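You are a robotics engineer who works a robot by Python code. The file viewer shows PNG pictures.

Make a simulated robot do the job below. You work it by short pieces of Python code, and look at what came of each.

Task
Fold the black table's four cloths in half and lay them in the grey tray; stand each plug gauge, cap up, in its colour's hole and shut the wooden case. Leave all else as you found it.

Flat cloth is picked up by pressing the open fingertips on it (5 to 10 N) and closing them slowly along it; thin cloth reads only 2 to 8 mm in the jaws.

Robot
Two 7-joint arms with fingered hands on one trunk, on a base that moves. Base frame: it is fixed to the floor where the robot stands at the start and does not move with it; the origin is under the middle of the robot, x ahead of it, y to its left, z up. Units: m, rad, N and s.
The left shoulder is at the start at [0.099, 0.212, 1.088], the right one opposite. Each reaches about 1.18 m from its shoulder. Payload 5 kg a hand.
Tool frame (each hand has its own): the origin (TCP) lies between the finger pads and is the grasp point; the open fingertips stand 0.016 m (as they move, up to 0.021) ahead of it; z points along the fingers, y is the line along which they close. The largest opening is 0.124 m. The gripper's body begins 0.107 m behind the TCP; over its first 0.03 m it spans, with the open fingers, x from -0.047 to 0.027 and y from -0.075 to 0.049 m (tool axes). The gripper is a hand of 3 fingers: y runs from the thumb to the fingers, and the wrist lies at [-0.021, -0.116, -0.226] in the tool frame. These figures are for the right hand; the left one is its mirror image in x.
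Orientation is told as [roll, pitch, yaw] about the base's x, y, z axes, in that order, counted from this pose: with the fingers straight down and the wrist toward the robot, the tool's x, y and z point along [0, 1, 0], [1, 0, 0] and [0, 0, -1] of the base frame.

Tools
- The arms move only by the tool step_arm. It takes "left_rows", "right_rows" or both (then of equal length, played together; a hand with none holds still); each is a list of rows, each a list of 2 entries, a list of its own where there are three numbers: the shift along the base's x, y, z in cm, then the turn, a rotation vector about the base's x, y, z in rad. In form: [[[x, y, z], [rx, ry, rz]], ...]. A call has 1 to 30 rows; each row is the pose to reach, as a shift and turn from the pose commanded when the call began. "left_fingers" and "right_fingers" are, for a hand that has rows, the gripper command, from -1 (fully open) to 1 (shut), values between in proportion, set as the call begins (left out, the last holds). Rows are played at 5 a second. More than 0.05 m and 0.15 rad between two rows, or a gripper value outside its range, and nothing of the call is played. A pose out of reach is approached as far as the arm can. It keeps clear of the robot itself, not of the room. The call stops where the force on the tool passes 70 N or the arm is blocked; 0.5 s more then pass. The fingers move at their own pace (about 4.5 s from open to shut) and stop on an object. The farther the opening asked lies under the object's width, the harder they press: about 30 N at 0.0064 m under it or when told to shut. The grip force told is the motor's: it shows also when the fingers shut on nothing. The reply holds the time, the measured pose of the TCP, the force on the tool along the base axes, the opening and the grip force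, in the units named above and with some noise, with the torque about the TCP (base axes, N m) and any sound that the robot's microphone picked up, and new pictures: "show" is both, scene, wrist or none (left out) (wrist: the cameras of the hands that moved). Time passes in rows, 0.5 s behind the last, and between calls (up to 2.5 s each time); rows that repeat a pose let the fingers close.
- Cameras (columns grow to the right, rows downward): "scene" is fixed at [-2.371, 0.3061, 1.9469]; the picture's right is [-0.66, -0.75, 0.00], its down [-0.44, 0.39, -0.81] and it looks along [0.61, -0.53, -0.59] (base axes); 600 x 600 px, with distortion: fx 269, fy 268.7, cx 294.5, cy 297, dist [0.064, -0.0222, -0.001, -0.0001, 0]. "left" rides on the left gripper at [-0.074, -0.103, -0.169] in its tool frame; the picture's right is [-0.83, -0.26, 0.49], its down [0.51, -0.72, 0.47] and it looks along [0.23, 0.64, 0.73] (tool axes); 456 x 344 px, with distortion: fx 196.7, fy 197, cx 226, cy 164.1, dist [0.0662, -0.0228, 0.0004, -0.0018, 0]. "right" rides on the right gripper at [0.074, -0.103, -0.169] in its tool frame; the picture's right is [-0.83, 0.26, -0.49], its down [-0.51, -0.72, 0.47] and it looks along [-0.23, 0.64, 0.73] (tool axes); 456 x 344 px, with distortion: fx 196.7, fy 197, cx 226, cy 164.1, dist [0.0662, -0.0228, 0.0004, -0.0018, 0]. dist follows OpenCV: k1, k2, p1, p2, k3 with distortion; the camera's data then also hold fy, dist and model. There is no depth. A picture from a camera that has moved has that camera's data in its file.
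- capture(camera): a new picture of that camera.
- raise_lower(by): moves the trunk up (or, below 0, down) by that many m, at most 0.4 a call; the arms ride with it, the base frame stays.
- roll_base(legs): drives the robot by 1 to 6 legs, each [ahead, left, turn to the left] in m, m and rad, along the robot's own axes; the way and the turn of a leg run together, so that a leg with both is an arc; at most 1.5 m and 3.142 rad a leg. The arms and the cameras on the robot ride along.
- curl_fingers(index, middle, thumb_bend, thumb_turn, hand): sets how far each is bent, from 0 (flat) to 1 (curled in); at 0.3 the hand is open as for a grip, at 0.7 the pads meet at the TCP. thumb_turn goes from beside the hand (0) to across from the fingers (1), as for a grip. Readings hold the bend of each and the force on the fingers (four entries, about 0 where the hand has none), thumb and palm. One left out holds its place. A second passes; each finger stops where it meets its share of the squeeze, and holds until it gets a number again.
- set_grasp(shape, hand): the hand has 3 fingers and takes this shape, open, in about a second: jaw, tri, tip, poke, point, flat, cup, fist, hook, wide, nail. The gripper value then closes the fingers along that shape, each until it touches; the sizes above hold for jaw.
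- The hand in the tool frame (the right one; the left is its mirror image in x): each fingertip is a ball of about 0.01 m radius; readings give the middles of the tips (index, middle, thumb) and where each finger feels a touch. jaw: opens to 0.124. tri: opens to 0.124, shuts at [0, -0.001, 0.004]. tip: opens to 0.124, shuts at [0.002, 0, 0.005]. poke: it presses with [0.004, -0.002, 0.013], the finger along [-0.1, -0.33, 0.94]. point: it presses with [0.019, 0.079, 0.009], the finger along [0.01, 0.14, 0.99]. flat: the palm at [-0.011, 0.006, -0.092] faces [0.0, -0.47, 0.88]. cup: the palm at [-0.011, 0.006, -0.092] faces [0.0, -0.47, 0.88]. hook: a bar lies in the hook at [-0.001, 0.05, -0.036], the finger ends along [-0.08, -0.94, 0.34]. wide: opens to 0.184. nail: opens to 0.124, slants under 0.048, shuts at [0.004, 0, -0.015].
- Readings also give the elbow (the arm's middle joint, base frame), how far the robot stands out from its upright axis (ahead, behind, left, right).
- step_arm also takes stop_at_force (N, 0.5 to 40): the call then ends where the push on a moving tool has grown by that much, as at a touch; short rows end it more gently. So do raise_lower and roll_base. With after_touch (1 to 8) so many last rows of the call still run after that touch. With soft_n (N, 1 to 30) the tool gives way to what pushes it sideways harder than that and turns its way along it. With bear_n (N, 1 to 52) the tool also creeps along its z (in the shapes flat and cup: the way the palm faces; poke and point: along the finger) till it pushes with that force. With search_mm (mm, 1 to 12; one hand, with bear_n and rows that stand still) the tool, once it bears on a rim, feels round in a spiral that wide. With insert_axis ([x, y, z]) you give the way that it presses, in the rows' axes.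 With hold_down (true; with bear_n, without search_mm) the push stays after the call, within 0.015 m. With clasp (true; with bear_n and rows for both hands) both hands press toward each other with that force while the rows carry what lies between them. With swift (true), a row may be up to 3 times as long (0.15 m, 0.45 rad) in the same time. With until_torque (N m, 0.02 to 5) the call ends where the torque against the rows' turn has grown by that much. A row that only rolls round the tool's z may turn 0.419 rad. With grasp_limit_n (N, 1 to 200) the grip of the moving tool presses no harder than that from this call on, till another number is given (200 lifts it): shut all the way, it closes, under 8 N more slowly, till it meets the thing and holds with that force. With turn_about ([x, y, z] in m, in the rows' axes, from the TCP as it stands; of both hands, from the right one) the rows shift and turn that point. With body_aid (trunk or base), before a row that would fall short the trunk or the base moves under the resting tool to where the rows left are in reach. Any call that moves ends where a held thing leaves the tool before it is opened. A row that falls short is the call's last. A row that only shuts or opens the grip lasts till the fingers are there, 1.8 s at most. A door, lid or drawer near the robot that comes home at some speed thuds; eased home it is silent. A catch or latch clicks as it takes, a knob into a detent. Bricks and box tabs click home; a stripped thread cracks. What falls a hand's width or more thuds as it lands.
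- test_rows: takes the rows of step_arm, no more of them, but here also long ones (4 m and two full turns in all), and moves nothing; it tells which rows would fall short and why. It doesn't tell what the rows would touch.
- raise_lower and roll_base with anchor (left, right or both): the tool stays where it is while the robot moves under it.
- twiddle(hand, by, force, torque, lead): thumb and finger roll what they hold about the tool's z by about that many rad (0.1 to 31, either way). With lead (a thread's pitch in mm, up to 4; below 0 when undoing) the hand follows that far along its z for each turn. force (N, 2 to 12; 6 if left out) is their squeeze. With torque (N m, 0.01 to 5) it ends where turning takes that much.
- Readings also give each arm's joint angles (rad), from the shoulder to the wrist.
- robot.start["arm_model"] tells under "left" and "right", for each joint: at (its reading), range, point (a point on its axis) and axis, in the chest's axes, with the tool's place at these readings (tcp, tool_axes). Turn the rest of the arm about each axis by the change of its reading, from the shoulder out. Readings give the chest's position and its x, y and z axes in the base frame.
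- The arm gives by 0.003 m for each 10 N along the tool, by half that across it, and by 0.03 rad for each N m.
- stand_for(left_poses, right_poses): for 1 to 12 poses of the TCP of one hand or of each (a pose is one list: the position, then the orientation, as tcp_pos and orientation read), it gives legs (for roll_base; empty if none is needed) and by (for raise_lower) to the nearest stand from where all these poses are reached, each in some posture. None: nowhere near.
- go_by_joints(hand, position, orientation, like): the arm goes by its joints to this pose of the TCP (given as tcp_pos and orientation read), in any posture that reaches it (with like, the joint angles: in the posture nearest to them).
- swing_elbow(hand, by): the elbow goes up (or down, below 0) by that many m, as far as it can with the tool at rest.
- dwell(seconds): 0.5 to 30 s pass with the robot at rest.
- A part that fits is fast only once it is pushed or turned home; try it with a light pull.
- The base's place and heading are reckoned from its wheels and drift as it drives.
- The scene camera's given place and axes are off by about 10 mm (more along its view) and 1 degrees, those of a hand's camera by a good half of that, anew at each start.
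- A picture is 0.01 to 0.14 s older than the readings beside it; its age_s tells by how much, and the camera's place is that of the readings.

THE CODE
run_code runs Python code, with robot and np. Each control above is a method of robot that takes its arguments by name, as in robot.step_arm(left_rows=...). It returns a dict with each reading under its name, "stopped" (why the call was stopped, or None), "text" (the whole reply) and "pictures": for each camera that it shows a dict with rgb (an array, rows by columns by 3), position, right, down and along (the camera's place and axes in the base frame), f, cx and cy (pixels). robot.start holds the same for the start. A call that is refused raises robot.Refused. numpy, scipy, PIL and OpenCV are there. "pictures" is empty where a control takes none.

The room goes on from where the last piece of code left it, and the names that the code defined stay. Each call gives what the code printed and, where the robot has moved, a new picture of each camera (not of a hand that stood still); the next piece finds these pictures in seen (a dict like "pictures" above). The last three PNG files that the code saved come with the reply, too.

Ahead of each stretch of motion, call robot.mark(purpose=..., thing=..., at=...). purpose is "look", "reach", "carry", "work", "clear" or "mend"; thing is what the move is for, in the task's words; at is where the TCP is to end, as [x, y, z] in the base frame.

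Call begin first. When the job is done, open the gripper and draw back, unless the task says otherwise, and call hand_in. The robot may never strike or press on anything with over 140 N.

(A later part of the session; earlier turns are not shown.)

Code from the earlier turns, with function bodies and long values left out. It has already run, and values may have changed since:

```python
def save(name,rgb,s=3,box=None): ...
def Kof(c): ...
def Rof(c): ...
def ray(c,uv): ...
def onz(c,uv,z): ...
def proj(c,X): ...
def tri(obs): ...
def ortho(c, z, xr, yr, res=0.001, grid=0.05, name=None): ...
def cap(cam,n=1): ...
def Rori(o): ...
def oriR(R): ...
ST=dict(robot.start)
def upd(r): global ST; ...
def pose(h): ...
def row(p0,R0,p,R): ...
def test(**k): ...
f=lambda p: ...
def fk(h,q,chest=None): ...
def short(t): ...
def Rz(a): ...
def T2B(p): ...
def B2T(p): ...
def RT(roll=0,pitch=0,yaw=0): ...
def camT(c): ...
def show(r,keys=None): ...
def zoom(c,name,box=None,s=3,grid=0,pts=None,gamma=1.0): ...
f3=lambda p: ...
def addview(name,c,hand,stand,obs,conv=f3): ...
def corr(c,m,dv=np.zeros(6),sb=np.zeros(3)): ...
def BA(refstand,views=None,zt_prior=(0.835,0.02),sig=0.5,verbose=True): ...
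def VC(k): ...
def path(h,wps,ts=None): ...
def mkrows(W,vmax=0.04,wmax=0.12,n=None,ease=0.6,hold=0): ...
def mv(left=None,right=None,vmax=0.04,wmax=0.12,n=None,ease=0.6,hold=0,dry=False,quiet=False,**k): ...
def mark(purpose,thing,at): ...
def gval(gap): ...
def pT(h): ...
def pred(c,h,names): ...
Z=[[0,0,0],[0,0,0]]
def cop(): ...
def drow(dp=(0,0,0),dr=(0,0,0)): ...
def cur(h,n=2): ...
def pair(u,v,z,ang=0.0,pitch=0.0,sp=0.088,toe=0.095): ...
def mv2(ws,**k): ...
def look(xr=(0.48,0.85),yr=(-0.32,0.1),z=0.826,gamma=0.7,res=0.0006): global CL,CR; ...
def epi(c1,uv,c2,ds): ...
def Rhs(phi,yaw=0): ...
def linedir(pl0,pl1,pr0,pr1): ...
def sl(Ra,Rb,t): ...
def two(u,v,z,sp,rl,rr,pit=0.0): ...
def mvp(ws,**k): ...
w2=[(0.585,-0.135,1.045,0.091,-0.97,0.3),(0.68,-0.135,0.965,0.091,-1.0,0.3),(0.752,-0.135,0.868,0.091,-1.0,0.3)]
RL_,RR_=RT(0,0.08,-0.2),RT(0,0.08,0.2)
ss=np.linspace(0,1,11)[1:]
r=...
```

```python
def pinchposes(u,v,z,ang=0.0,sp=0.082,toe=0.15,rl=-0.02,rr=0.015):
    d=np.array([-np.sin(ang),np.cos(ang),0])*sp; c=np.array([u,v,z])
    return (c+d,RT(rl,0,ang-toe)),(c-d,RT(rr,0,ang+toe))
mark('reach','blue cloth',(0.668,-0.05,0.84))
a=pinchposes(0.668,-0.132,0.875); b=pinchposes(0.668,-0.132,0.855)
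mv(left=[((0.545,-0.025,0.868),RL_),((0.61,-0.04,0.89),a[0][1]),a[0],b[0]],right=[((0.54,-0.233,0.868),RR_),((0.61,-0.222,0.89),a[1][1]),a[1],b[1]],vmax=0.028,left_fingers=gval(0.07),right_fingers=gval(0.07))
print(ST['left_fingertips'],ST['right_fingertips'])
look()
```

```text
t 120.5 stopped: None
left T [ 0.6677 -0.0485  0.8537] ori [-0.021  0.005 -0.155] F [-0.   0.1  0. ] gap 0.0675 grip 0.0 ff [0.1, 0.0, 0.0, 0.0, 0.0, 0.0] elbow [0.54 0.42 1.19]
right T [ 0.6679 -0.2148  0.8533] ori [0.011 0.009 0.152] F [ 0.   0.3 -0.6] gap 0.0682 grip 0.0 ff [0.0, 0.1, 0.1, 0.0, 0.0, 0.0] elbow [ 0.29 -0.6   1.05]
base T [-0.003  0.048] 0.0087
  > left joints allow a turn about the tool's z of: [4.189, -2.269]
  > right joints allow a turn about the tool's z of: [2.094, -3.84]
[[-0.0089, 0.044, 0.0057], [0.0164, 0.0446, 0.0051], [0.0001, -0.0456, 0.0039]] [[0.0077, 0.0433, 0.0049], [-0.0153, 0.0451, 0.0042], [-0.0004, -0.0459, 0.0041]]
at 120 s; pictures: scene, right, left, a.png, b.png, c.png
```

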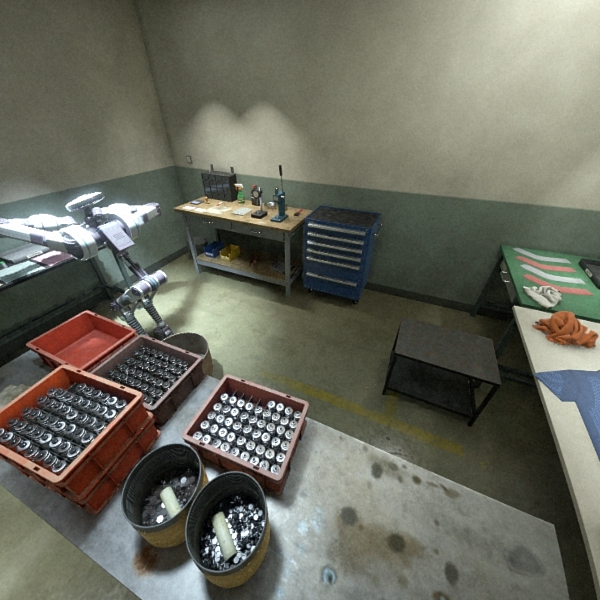

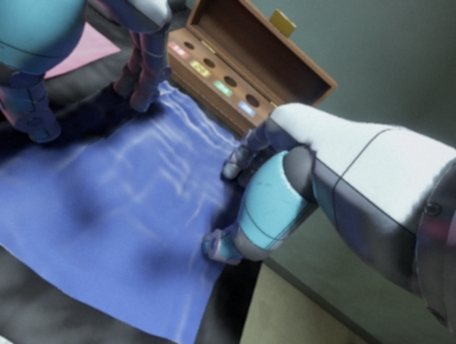

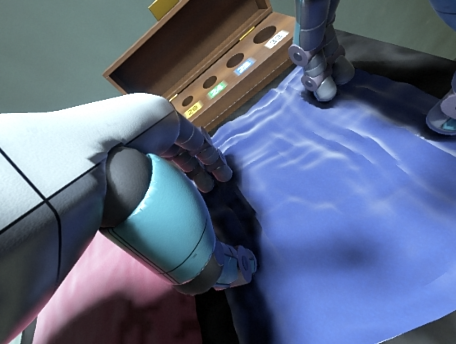

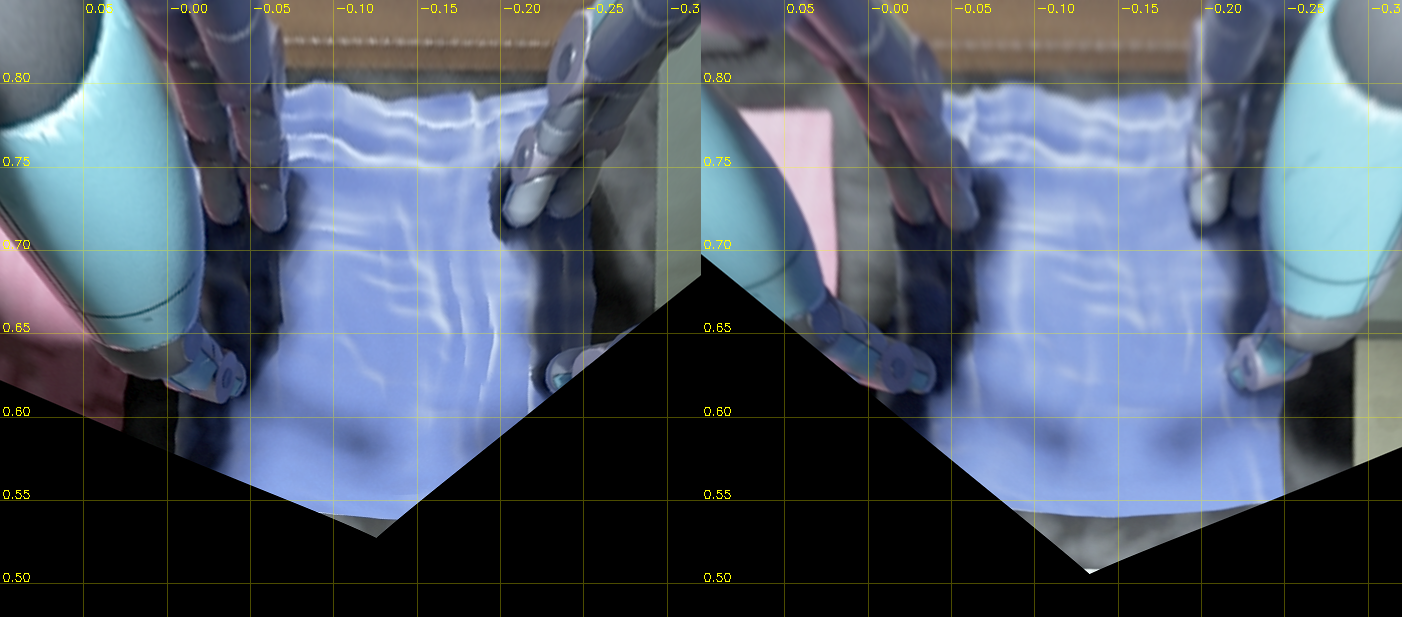

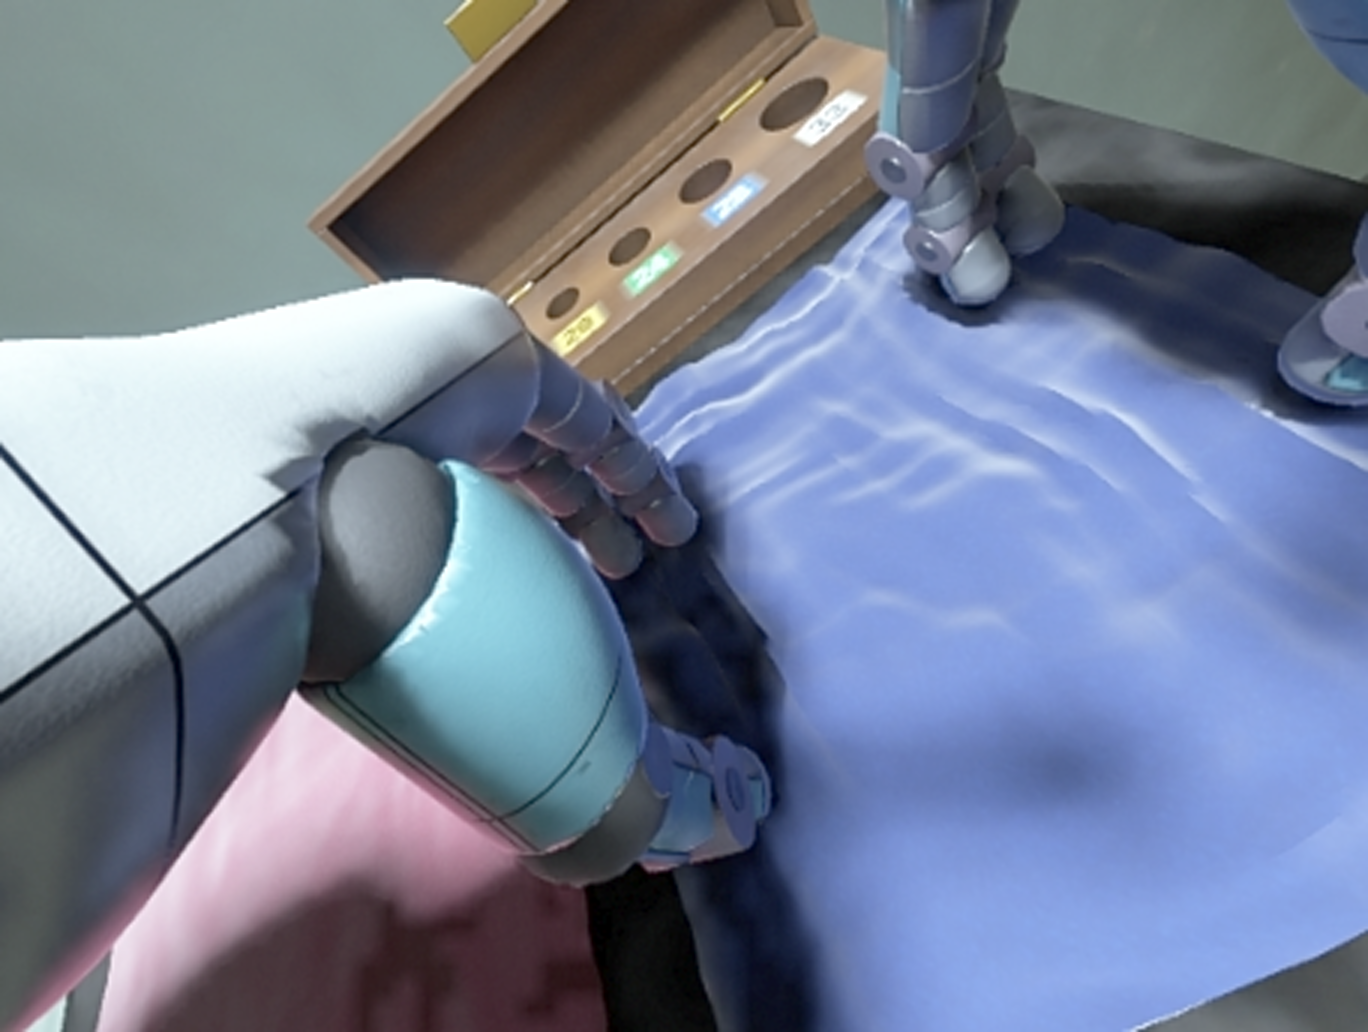

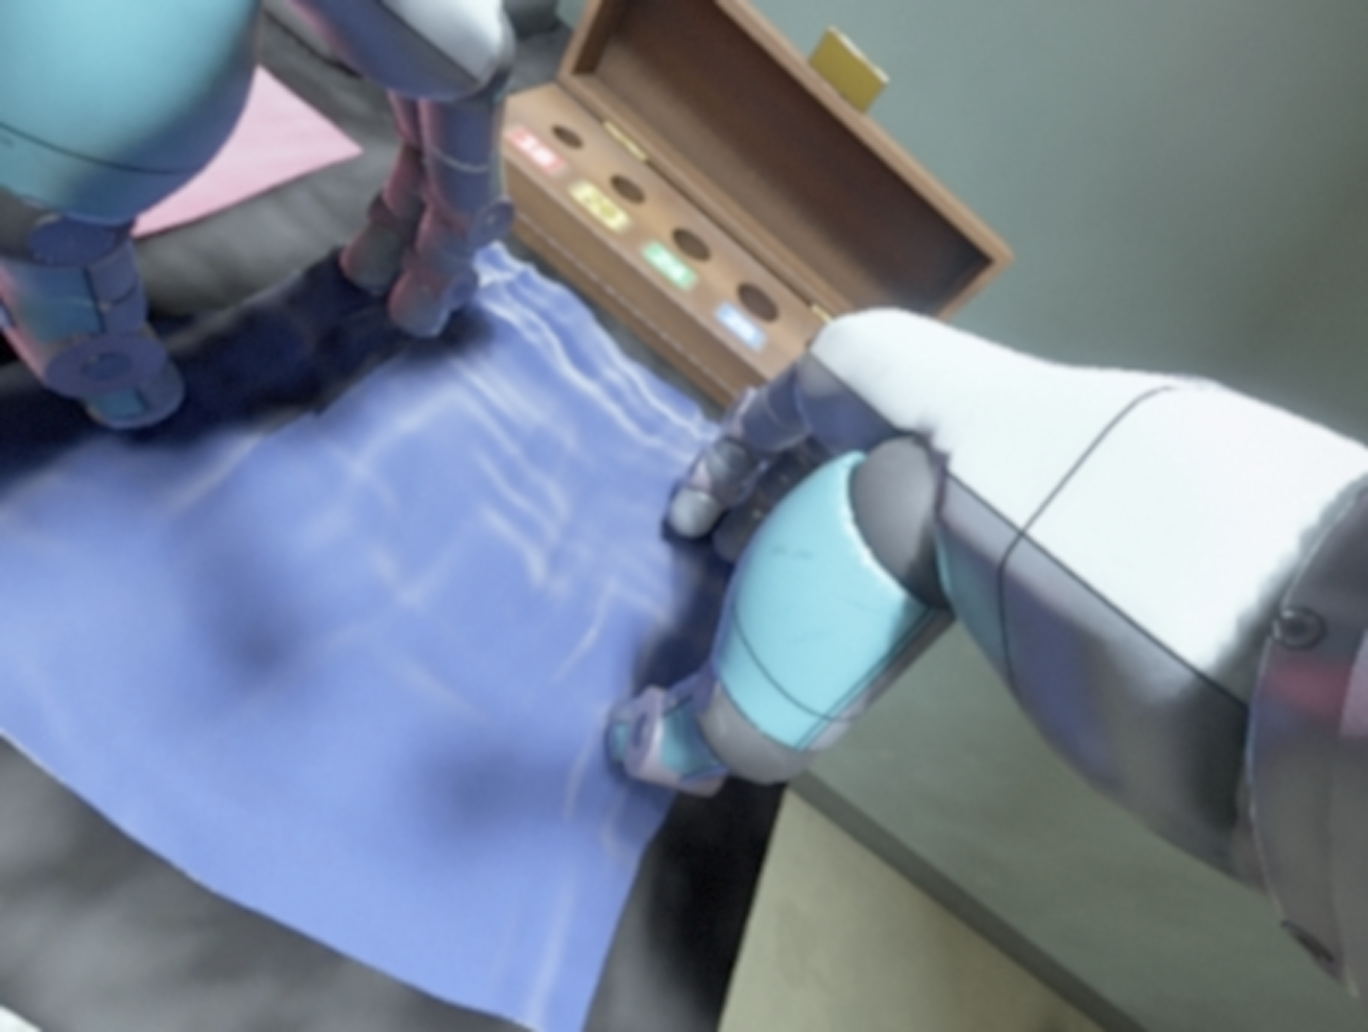

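```python
b=pinchposes(0.665,-0.133,0.844)
mv(left=[b[0]],right=[b[1]],n=2,quiet=True)
r=robot.step_arm(left_rows=[Z]*5,right_rows=[Z]*5,bear_n=8); show(r); cop()
```

```text
t 123.3 stopped: None
left T [ 0.6651 -0.0511  0.8399] ori [-0.014 -0.01  -0.146] F [0.6 0.9 6.5] gap 0.0701 grip 0.1 ff [0.0, 0.0, 0.1, 0.0, 0.0, 0.1] elbow [0.54 0.42 1.18]
right T [ 0.6644 -0.2147  0.8372] ori [ 0.014 -0.009  0.145] F [ 0.9 -0.5  7.7] gap 0.0696 grip 0.0 ff [0.1, 0.0, 0.0, 0.1, 0.1, 0.1] elbow [ 0.28 -0.6   1.05]
base T [-0.003  0.048] 0.0087
  > left joints allow a turn about the tool's z of: [4.189, -1.571]
  > right joints allow a turn about the tool's z of: [1.92, -3.84]
left [0.65 0.91 6.5 ] cop u,v 0.018 -0.002 [[-0.0137, 0.032, 0.016], None, None]
right [ 0.86 -0.51  7.7 ] cop u,v 0.021 -0.01 [[0.0139, 0.0313, 0.0161], None, None]
at 123 s; pictures: scene, right, left
```

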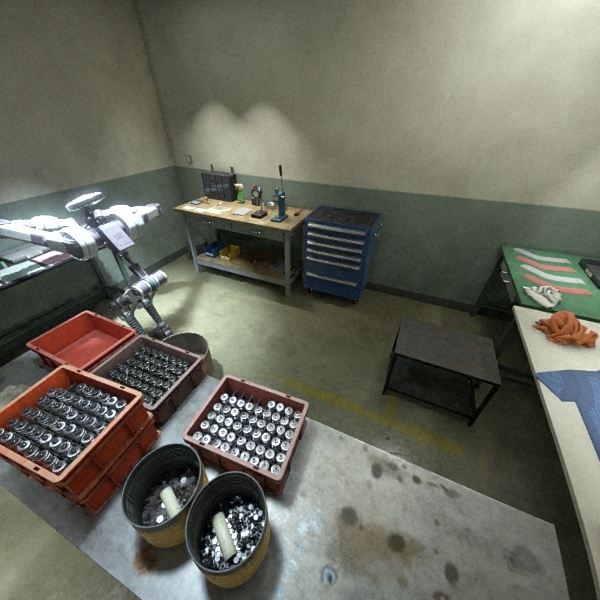

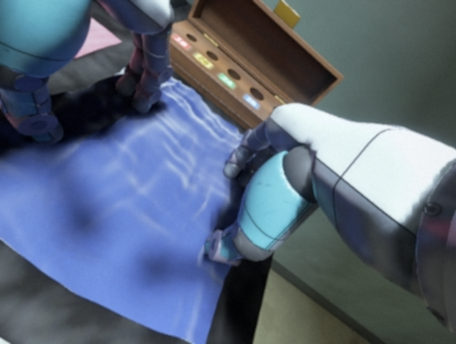

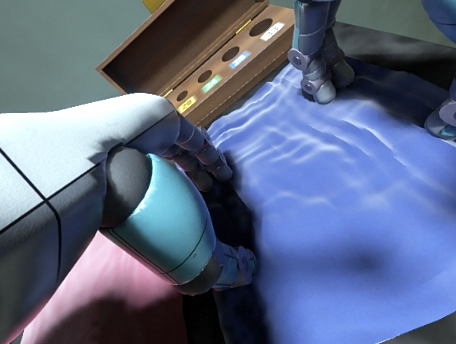

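```python
rows=[drow((0,0,0),(0,-0.008,0))]*15
r=robot.step_arm(left_rows=rows,right_rows=rows,bear_n=8,left_fingers=1,right_fingers=1,grasp_limit_n=15); show(r); cop()
print(ST['left_fingertips'],ST['right_fingertips'])
look()
```

```text
t 126.8 stopped: None
left T [ 0.6659 -0.0516  0.8384] ori [-0.014 -0.021 -0.146] F [3.5 1.1 8.8] gap 0.0206 grip 15.1 ff [0.1, 0.0, 0.0, 0.1, 1.3, 0.0] elbow [0.54 0.42 1.18]
right T [ 0.665  -0.2139  0.8352] ori [ 0.016 -0.016  0.149] F [0.4 0.6 7.8] gap 0.0195 grip 15.2 ff [0.1, 0.1, 0.1, 0.0, 0.0, 0.1] elbow [ 0.28 -0.61  1.05]
base T [-0.003  0.048] 0.0087
  > left joints allow a turn about the tool's z of: [4.189, -1.571]
  > right joints allow a turn about the tool's z of: [1.92, -3.84]
left [3.5  1.12 8.8 ] cop u,v -0.006 -0.002 [None, None, [-0.0055, -0.0193, 0.0143]]
right [0.39 0.59 7.8 ] cop u,v 0.005 0.001 [[0.0139, 0.0313, 0.0161], None, None]
[[-0.0096, 0.002, 0.0027], [0.0149, 0.026, 0.0031], [-0.0002, -0.0164, 0.0022]] [[0.0083, 0.0045, 0.0014], [-0.0165, 0.0221, 0.0029], [0.0024, -0.0129, 0.0002]]
at 127 s; pictures: scene, right, left, a.png, b.png, c.png
```

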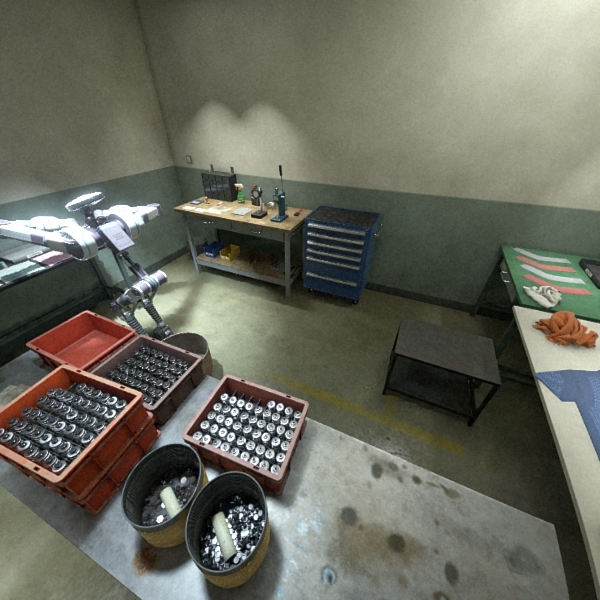

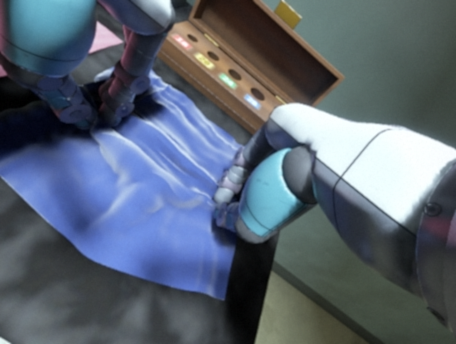

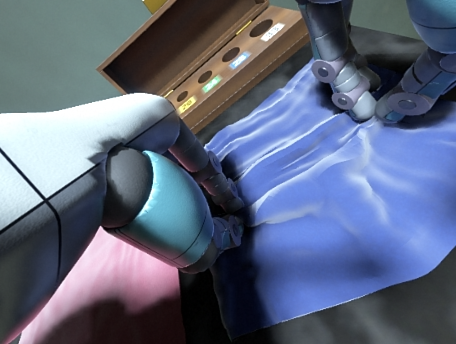

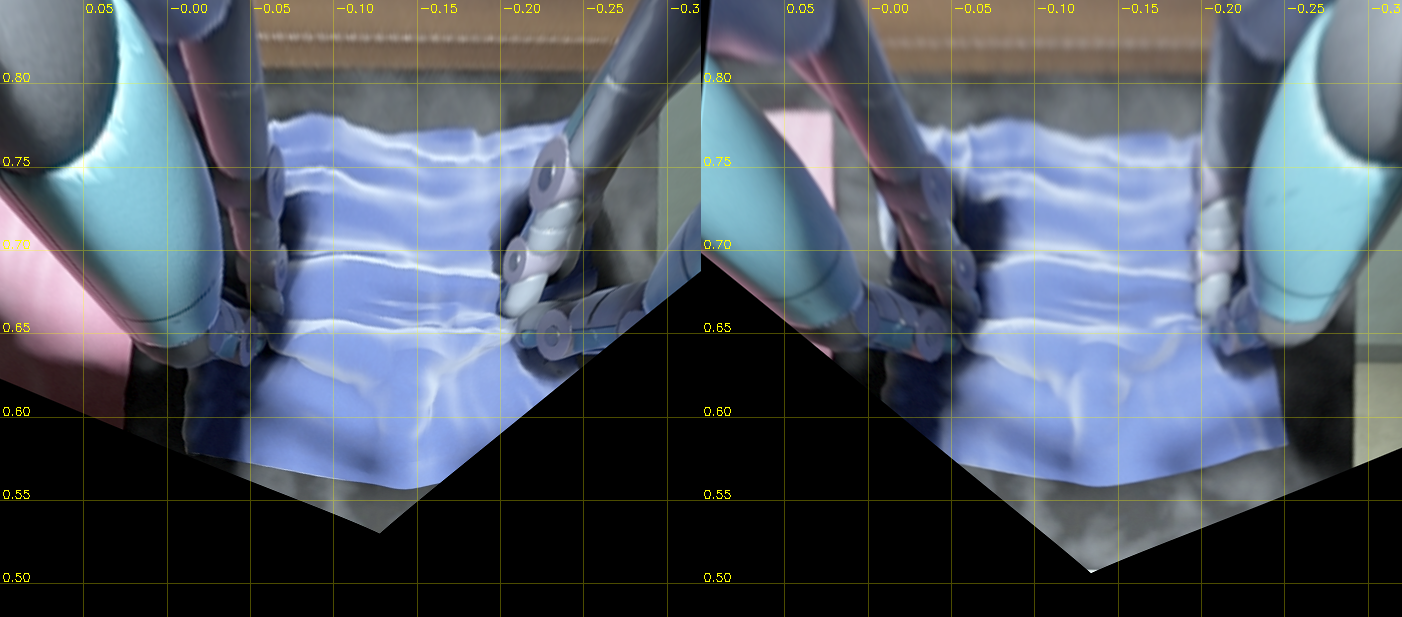

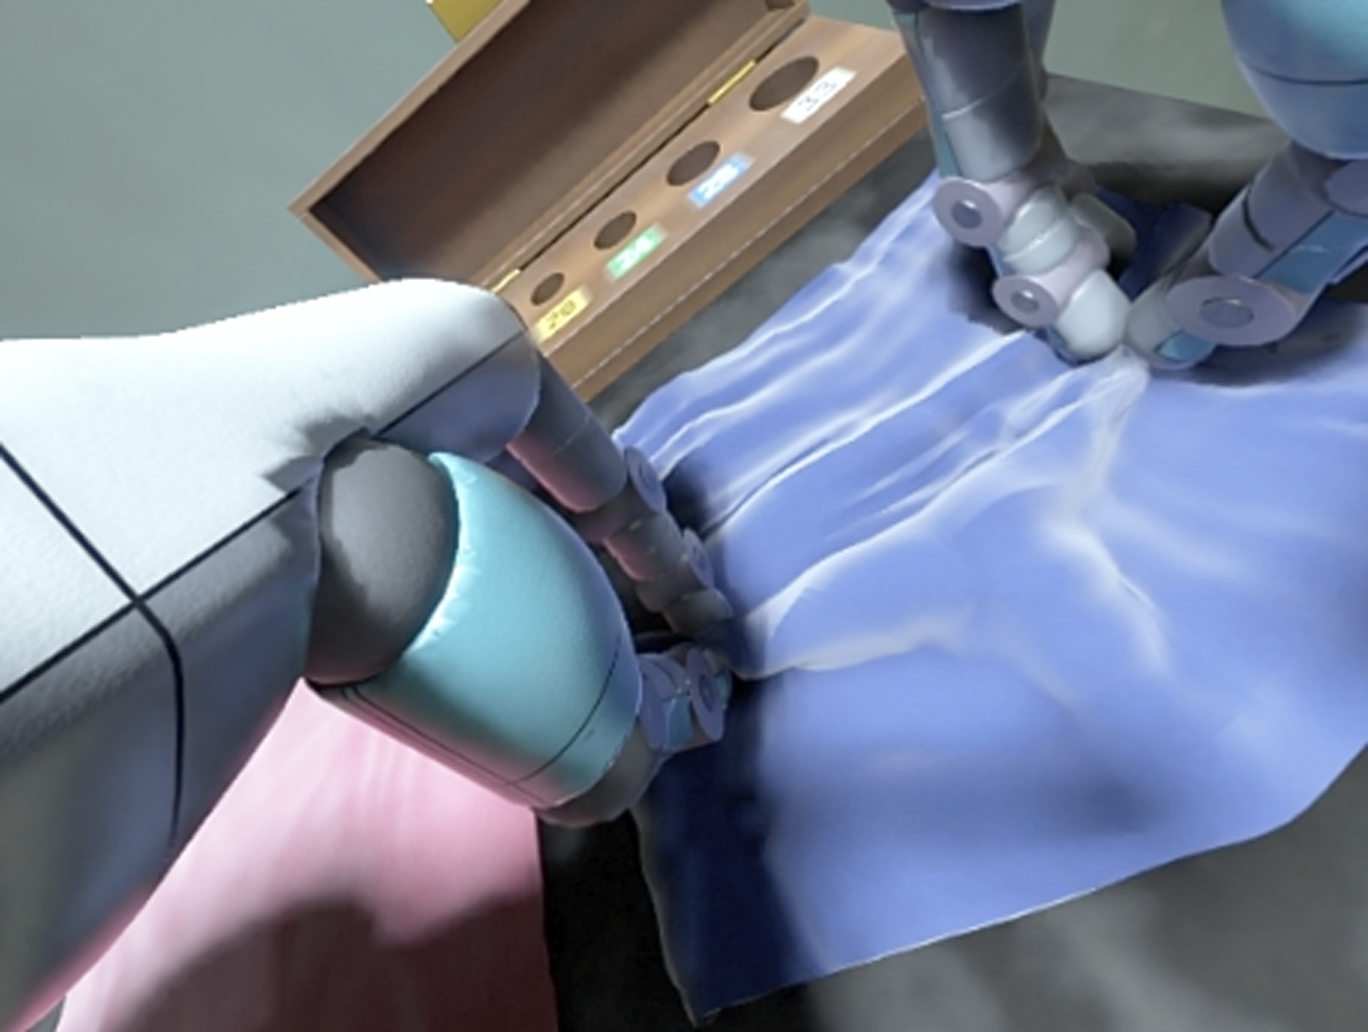

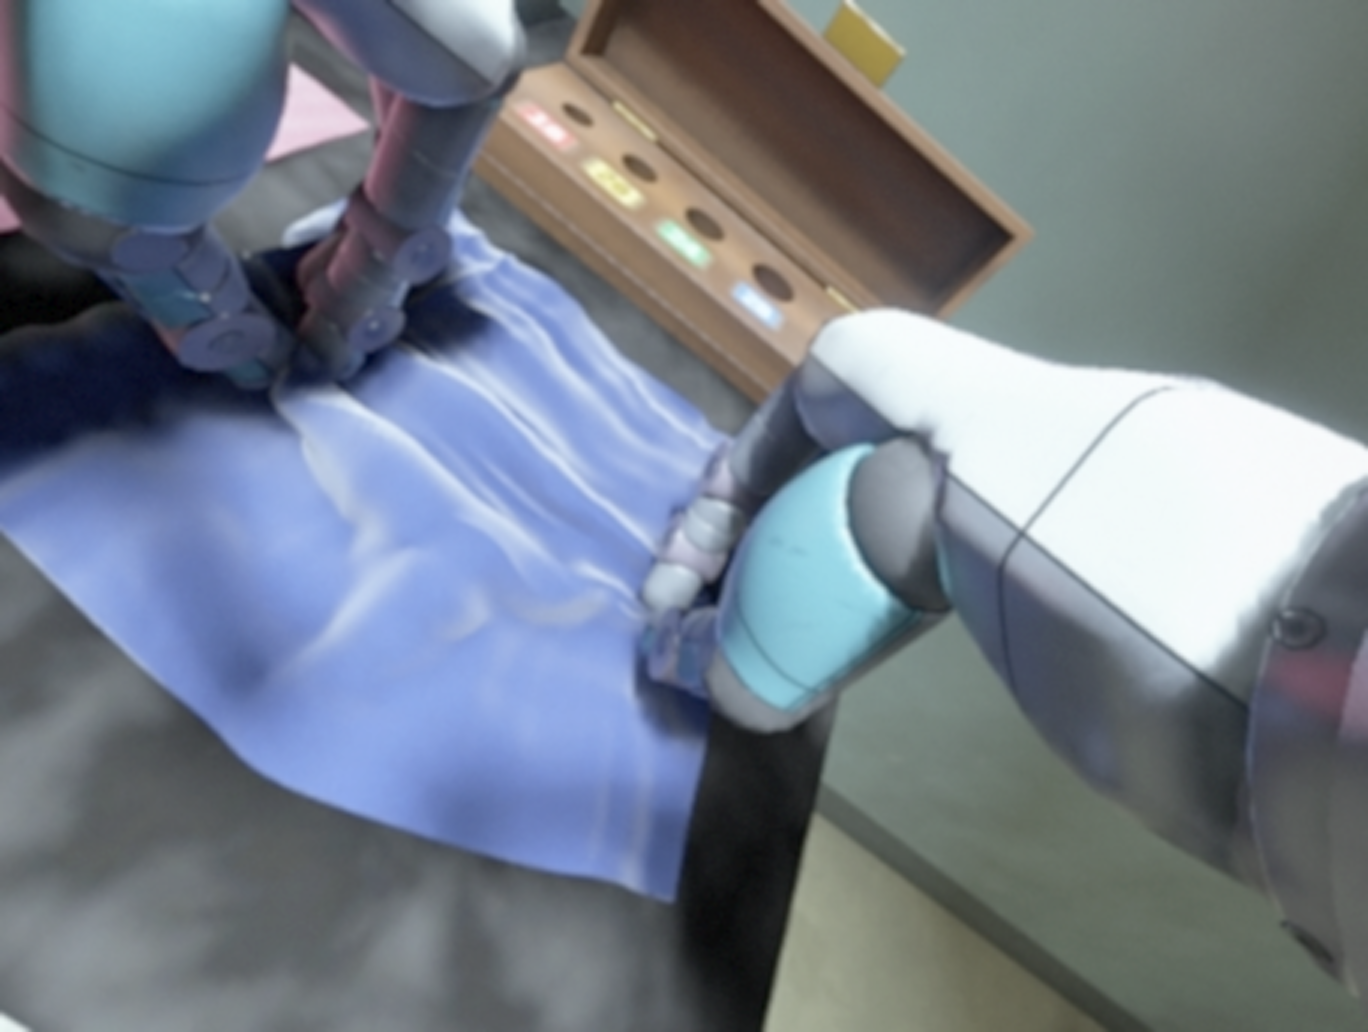

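```python
r=robot.step_arm(left_rows=[Z]*2,right_rows=[Z]*2,bear_n=3,left_fingers=1,right_fingers=1,grasp_limit_n=20); show(r); cop()
print(ST['left_fingertips'],ST['right_fingertips'])
look()
```

```text
t 128.9 stopped: None
left T [ 0.6644 -0.0514  0.8391] ori [-0.016 -0.014 -0.146] F [-0.9 -0.   4.9] gap 0.0074 grip 20.3 ff [0.0, 0.0, 0.1, 0.0, 1.9, 0.0] elbow [0.54 0.42 1.18]
right T [ 0.6645 -0.2148  0.8368] ori [ 0.016 -0.01   0.147] F [-0.4  0.1  3.8] gap 0.0014 grip 20.3 ff [0.0, 0.0, 0.1, 0.1, 0.0, 0.1] elbow [ 0.28 -0.61  1.05]
base T [-0.003  0.048] 0.0087
  > left joints allow a turn about the tool's z of: [4.189, -1.571]
  > right joints allow a turn about the tool's z of: [1.92, -3.84]
left [-0.89 -0.02  4.9 ] cop u,v -0.026 0.003 [None, None, [-0.0054, -0.0174, 0.0155]]
right [-0.4   0.08  3.8 ] cop u,v -0.005 -0.004 [[0.0139, 0.0313, 0.0161], None, None]
[[-0.0094, 0.001, 0.0052], [0.015, 0.0151, 0.0019], [0.0003, -0.0143, 0.0023]] [[0.0101, -0.0023, 0.0041], [-0.0142, 0.0112, 0.0031], [-0.0023, -0.0084, 0.0007]]
at 129 s; pictures: scene, right, left, a.png, b.png, c.png
```

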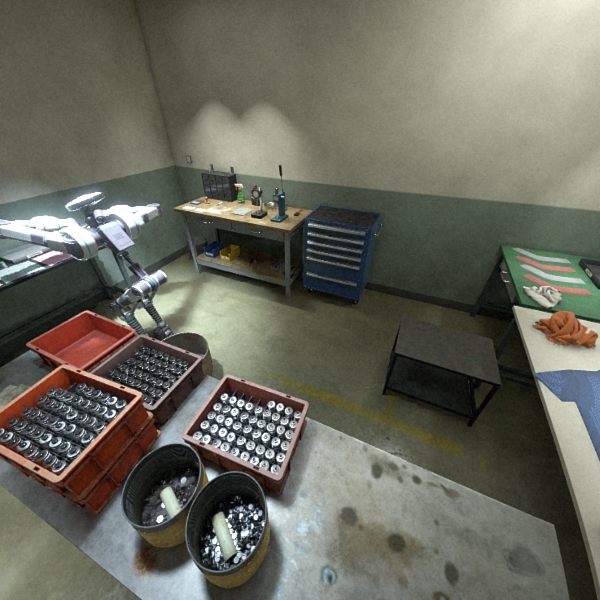

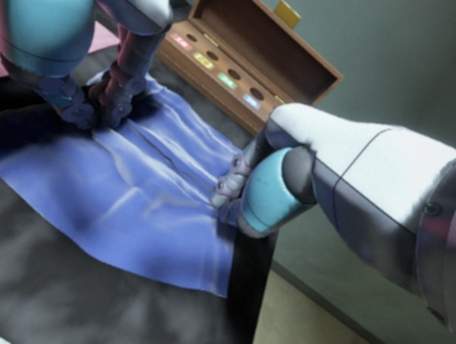

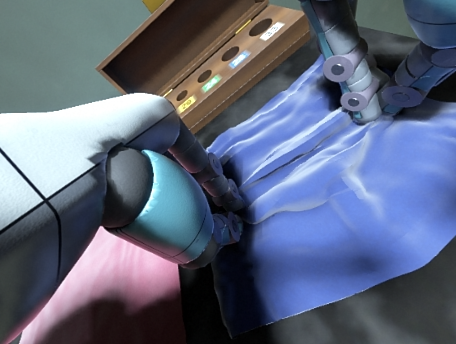

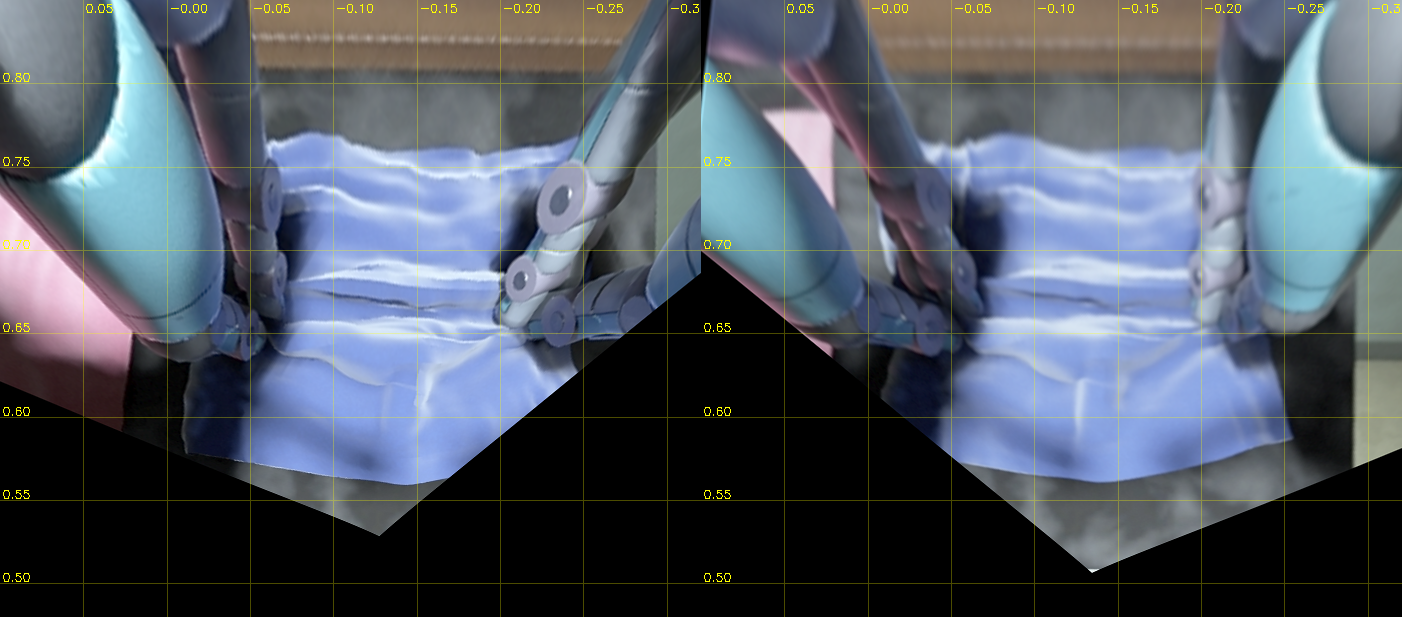

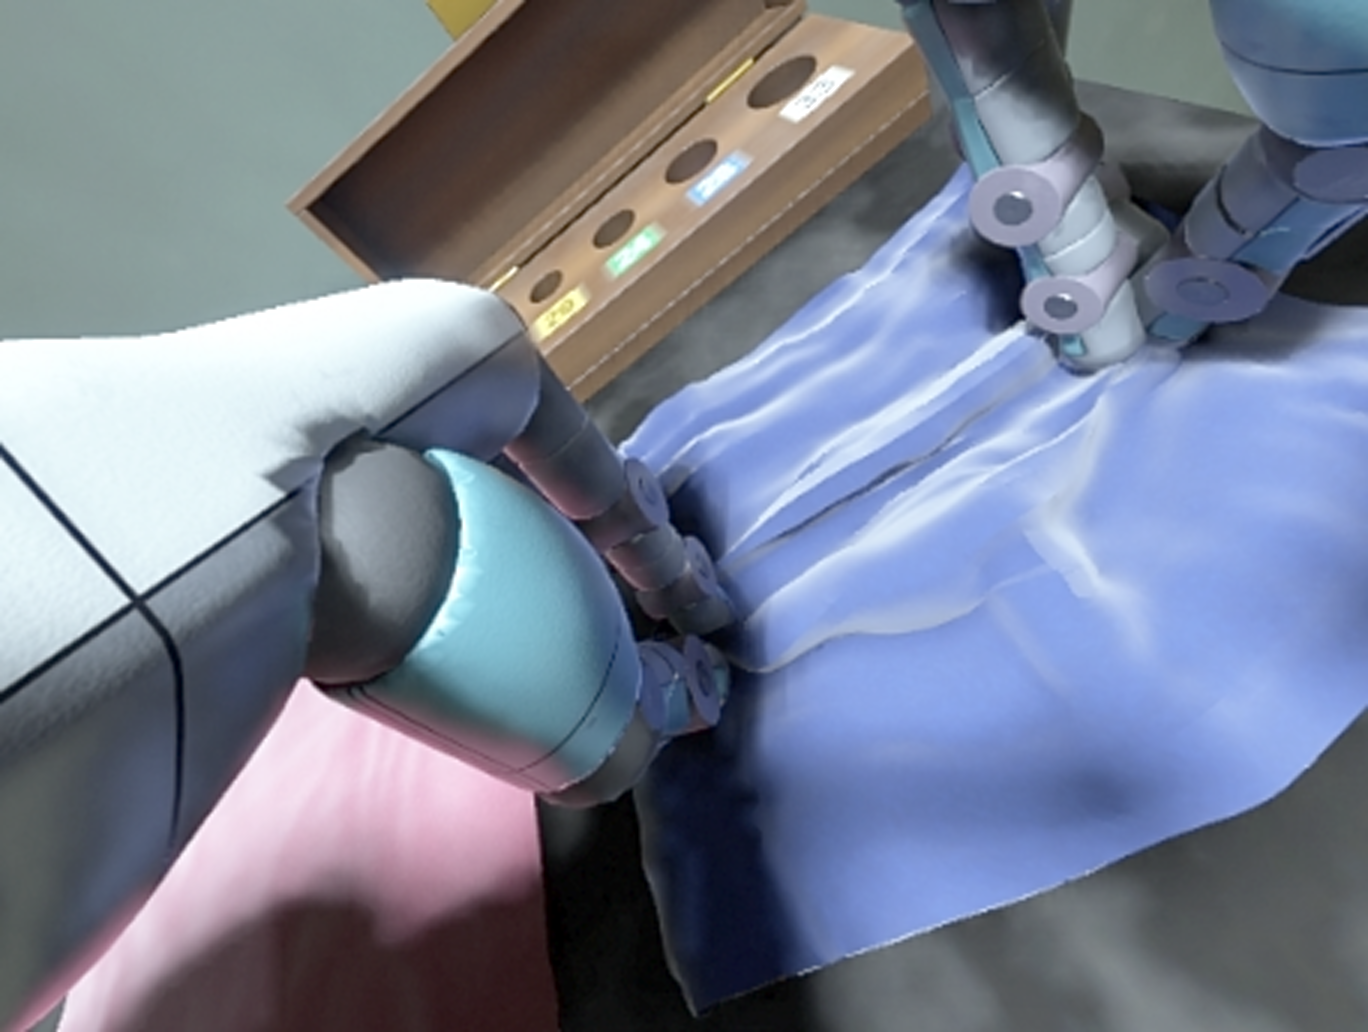

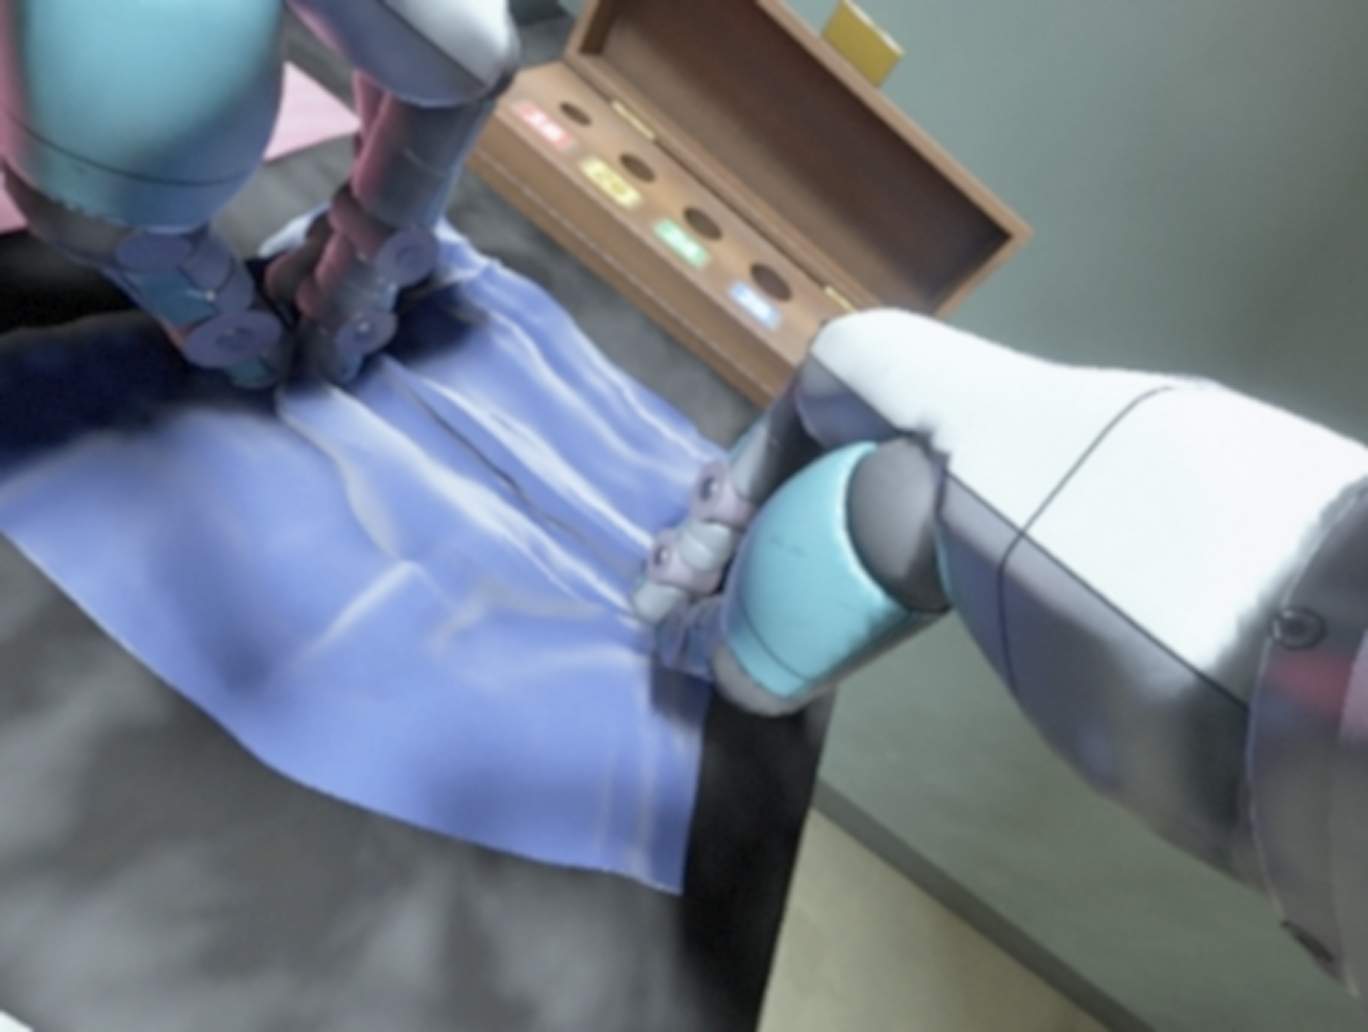

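```python
mark('work','blue cloth',(0.665,-0.056,1.0))
a=pinchposes(0.665,-0.133,0.86,sp=0.079,toe=0.17); b=pinchposes(0.665,-0.133,0.91,sp=0.077,toe=0.19,rl=0,rr=0)
mv(left=[a[0],b[0]],right=[a[1],b[1]],vmax=0.015,hold=2)
print(ST['left_fingertips'],ST['right_fingertips'])
look()
```

```text
t 130.9 stopped: None
left T [ 0.6646 -0.0562  0.9082] ori [-0.002  0.    -0.197] F [0.3 0.2 0.1] gap 0.007 grip 20.3 ff [0.0, 0.0, 0.0, 0.0, 0.0, 0.1] elbow [0.53 0.42 1.22]
right T [ 0.6649 -0.2097  0.9075] ori [0.004 0.    0.191] F [-0.1  0.3 -0.8] gap 0.0 grip 19.7 ff [0.0, 0.0, 0.0, 0.1, 0.0, 0.0] elbow [ 0.29 -0.6   1.07]
base T [-0.003  0.048] 0.0087
  > left joints allow a turn about the tool's z of: [4.189, -1.745]
  > right joints allow a turn about the tool's z of: [2.094, -3.84]
[[-0.0094, 0.001, 0.0052], [0.015, 0.0151, 0.0019], [0.0003, -0.0143, 0.0023]] [[0.0116, -0.0006, 0.0042], [-0.0149, 0.0101, 0.0029], [-0.0026, -0.006, 0.0012]]
at 131 s; pictures: scene, right, left, a.png, b.png, c.png
```

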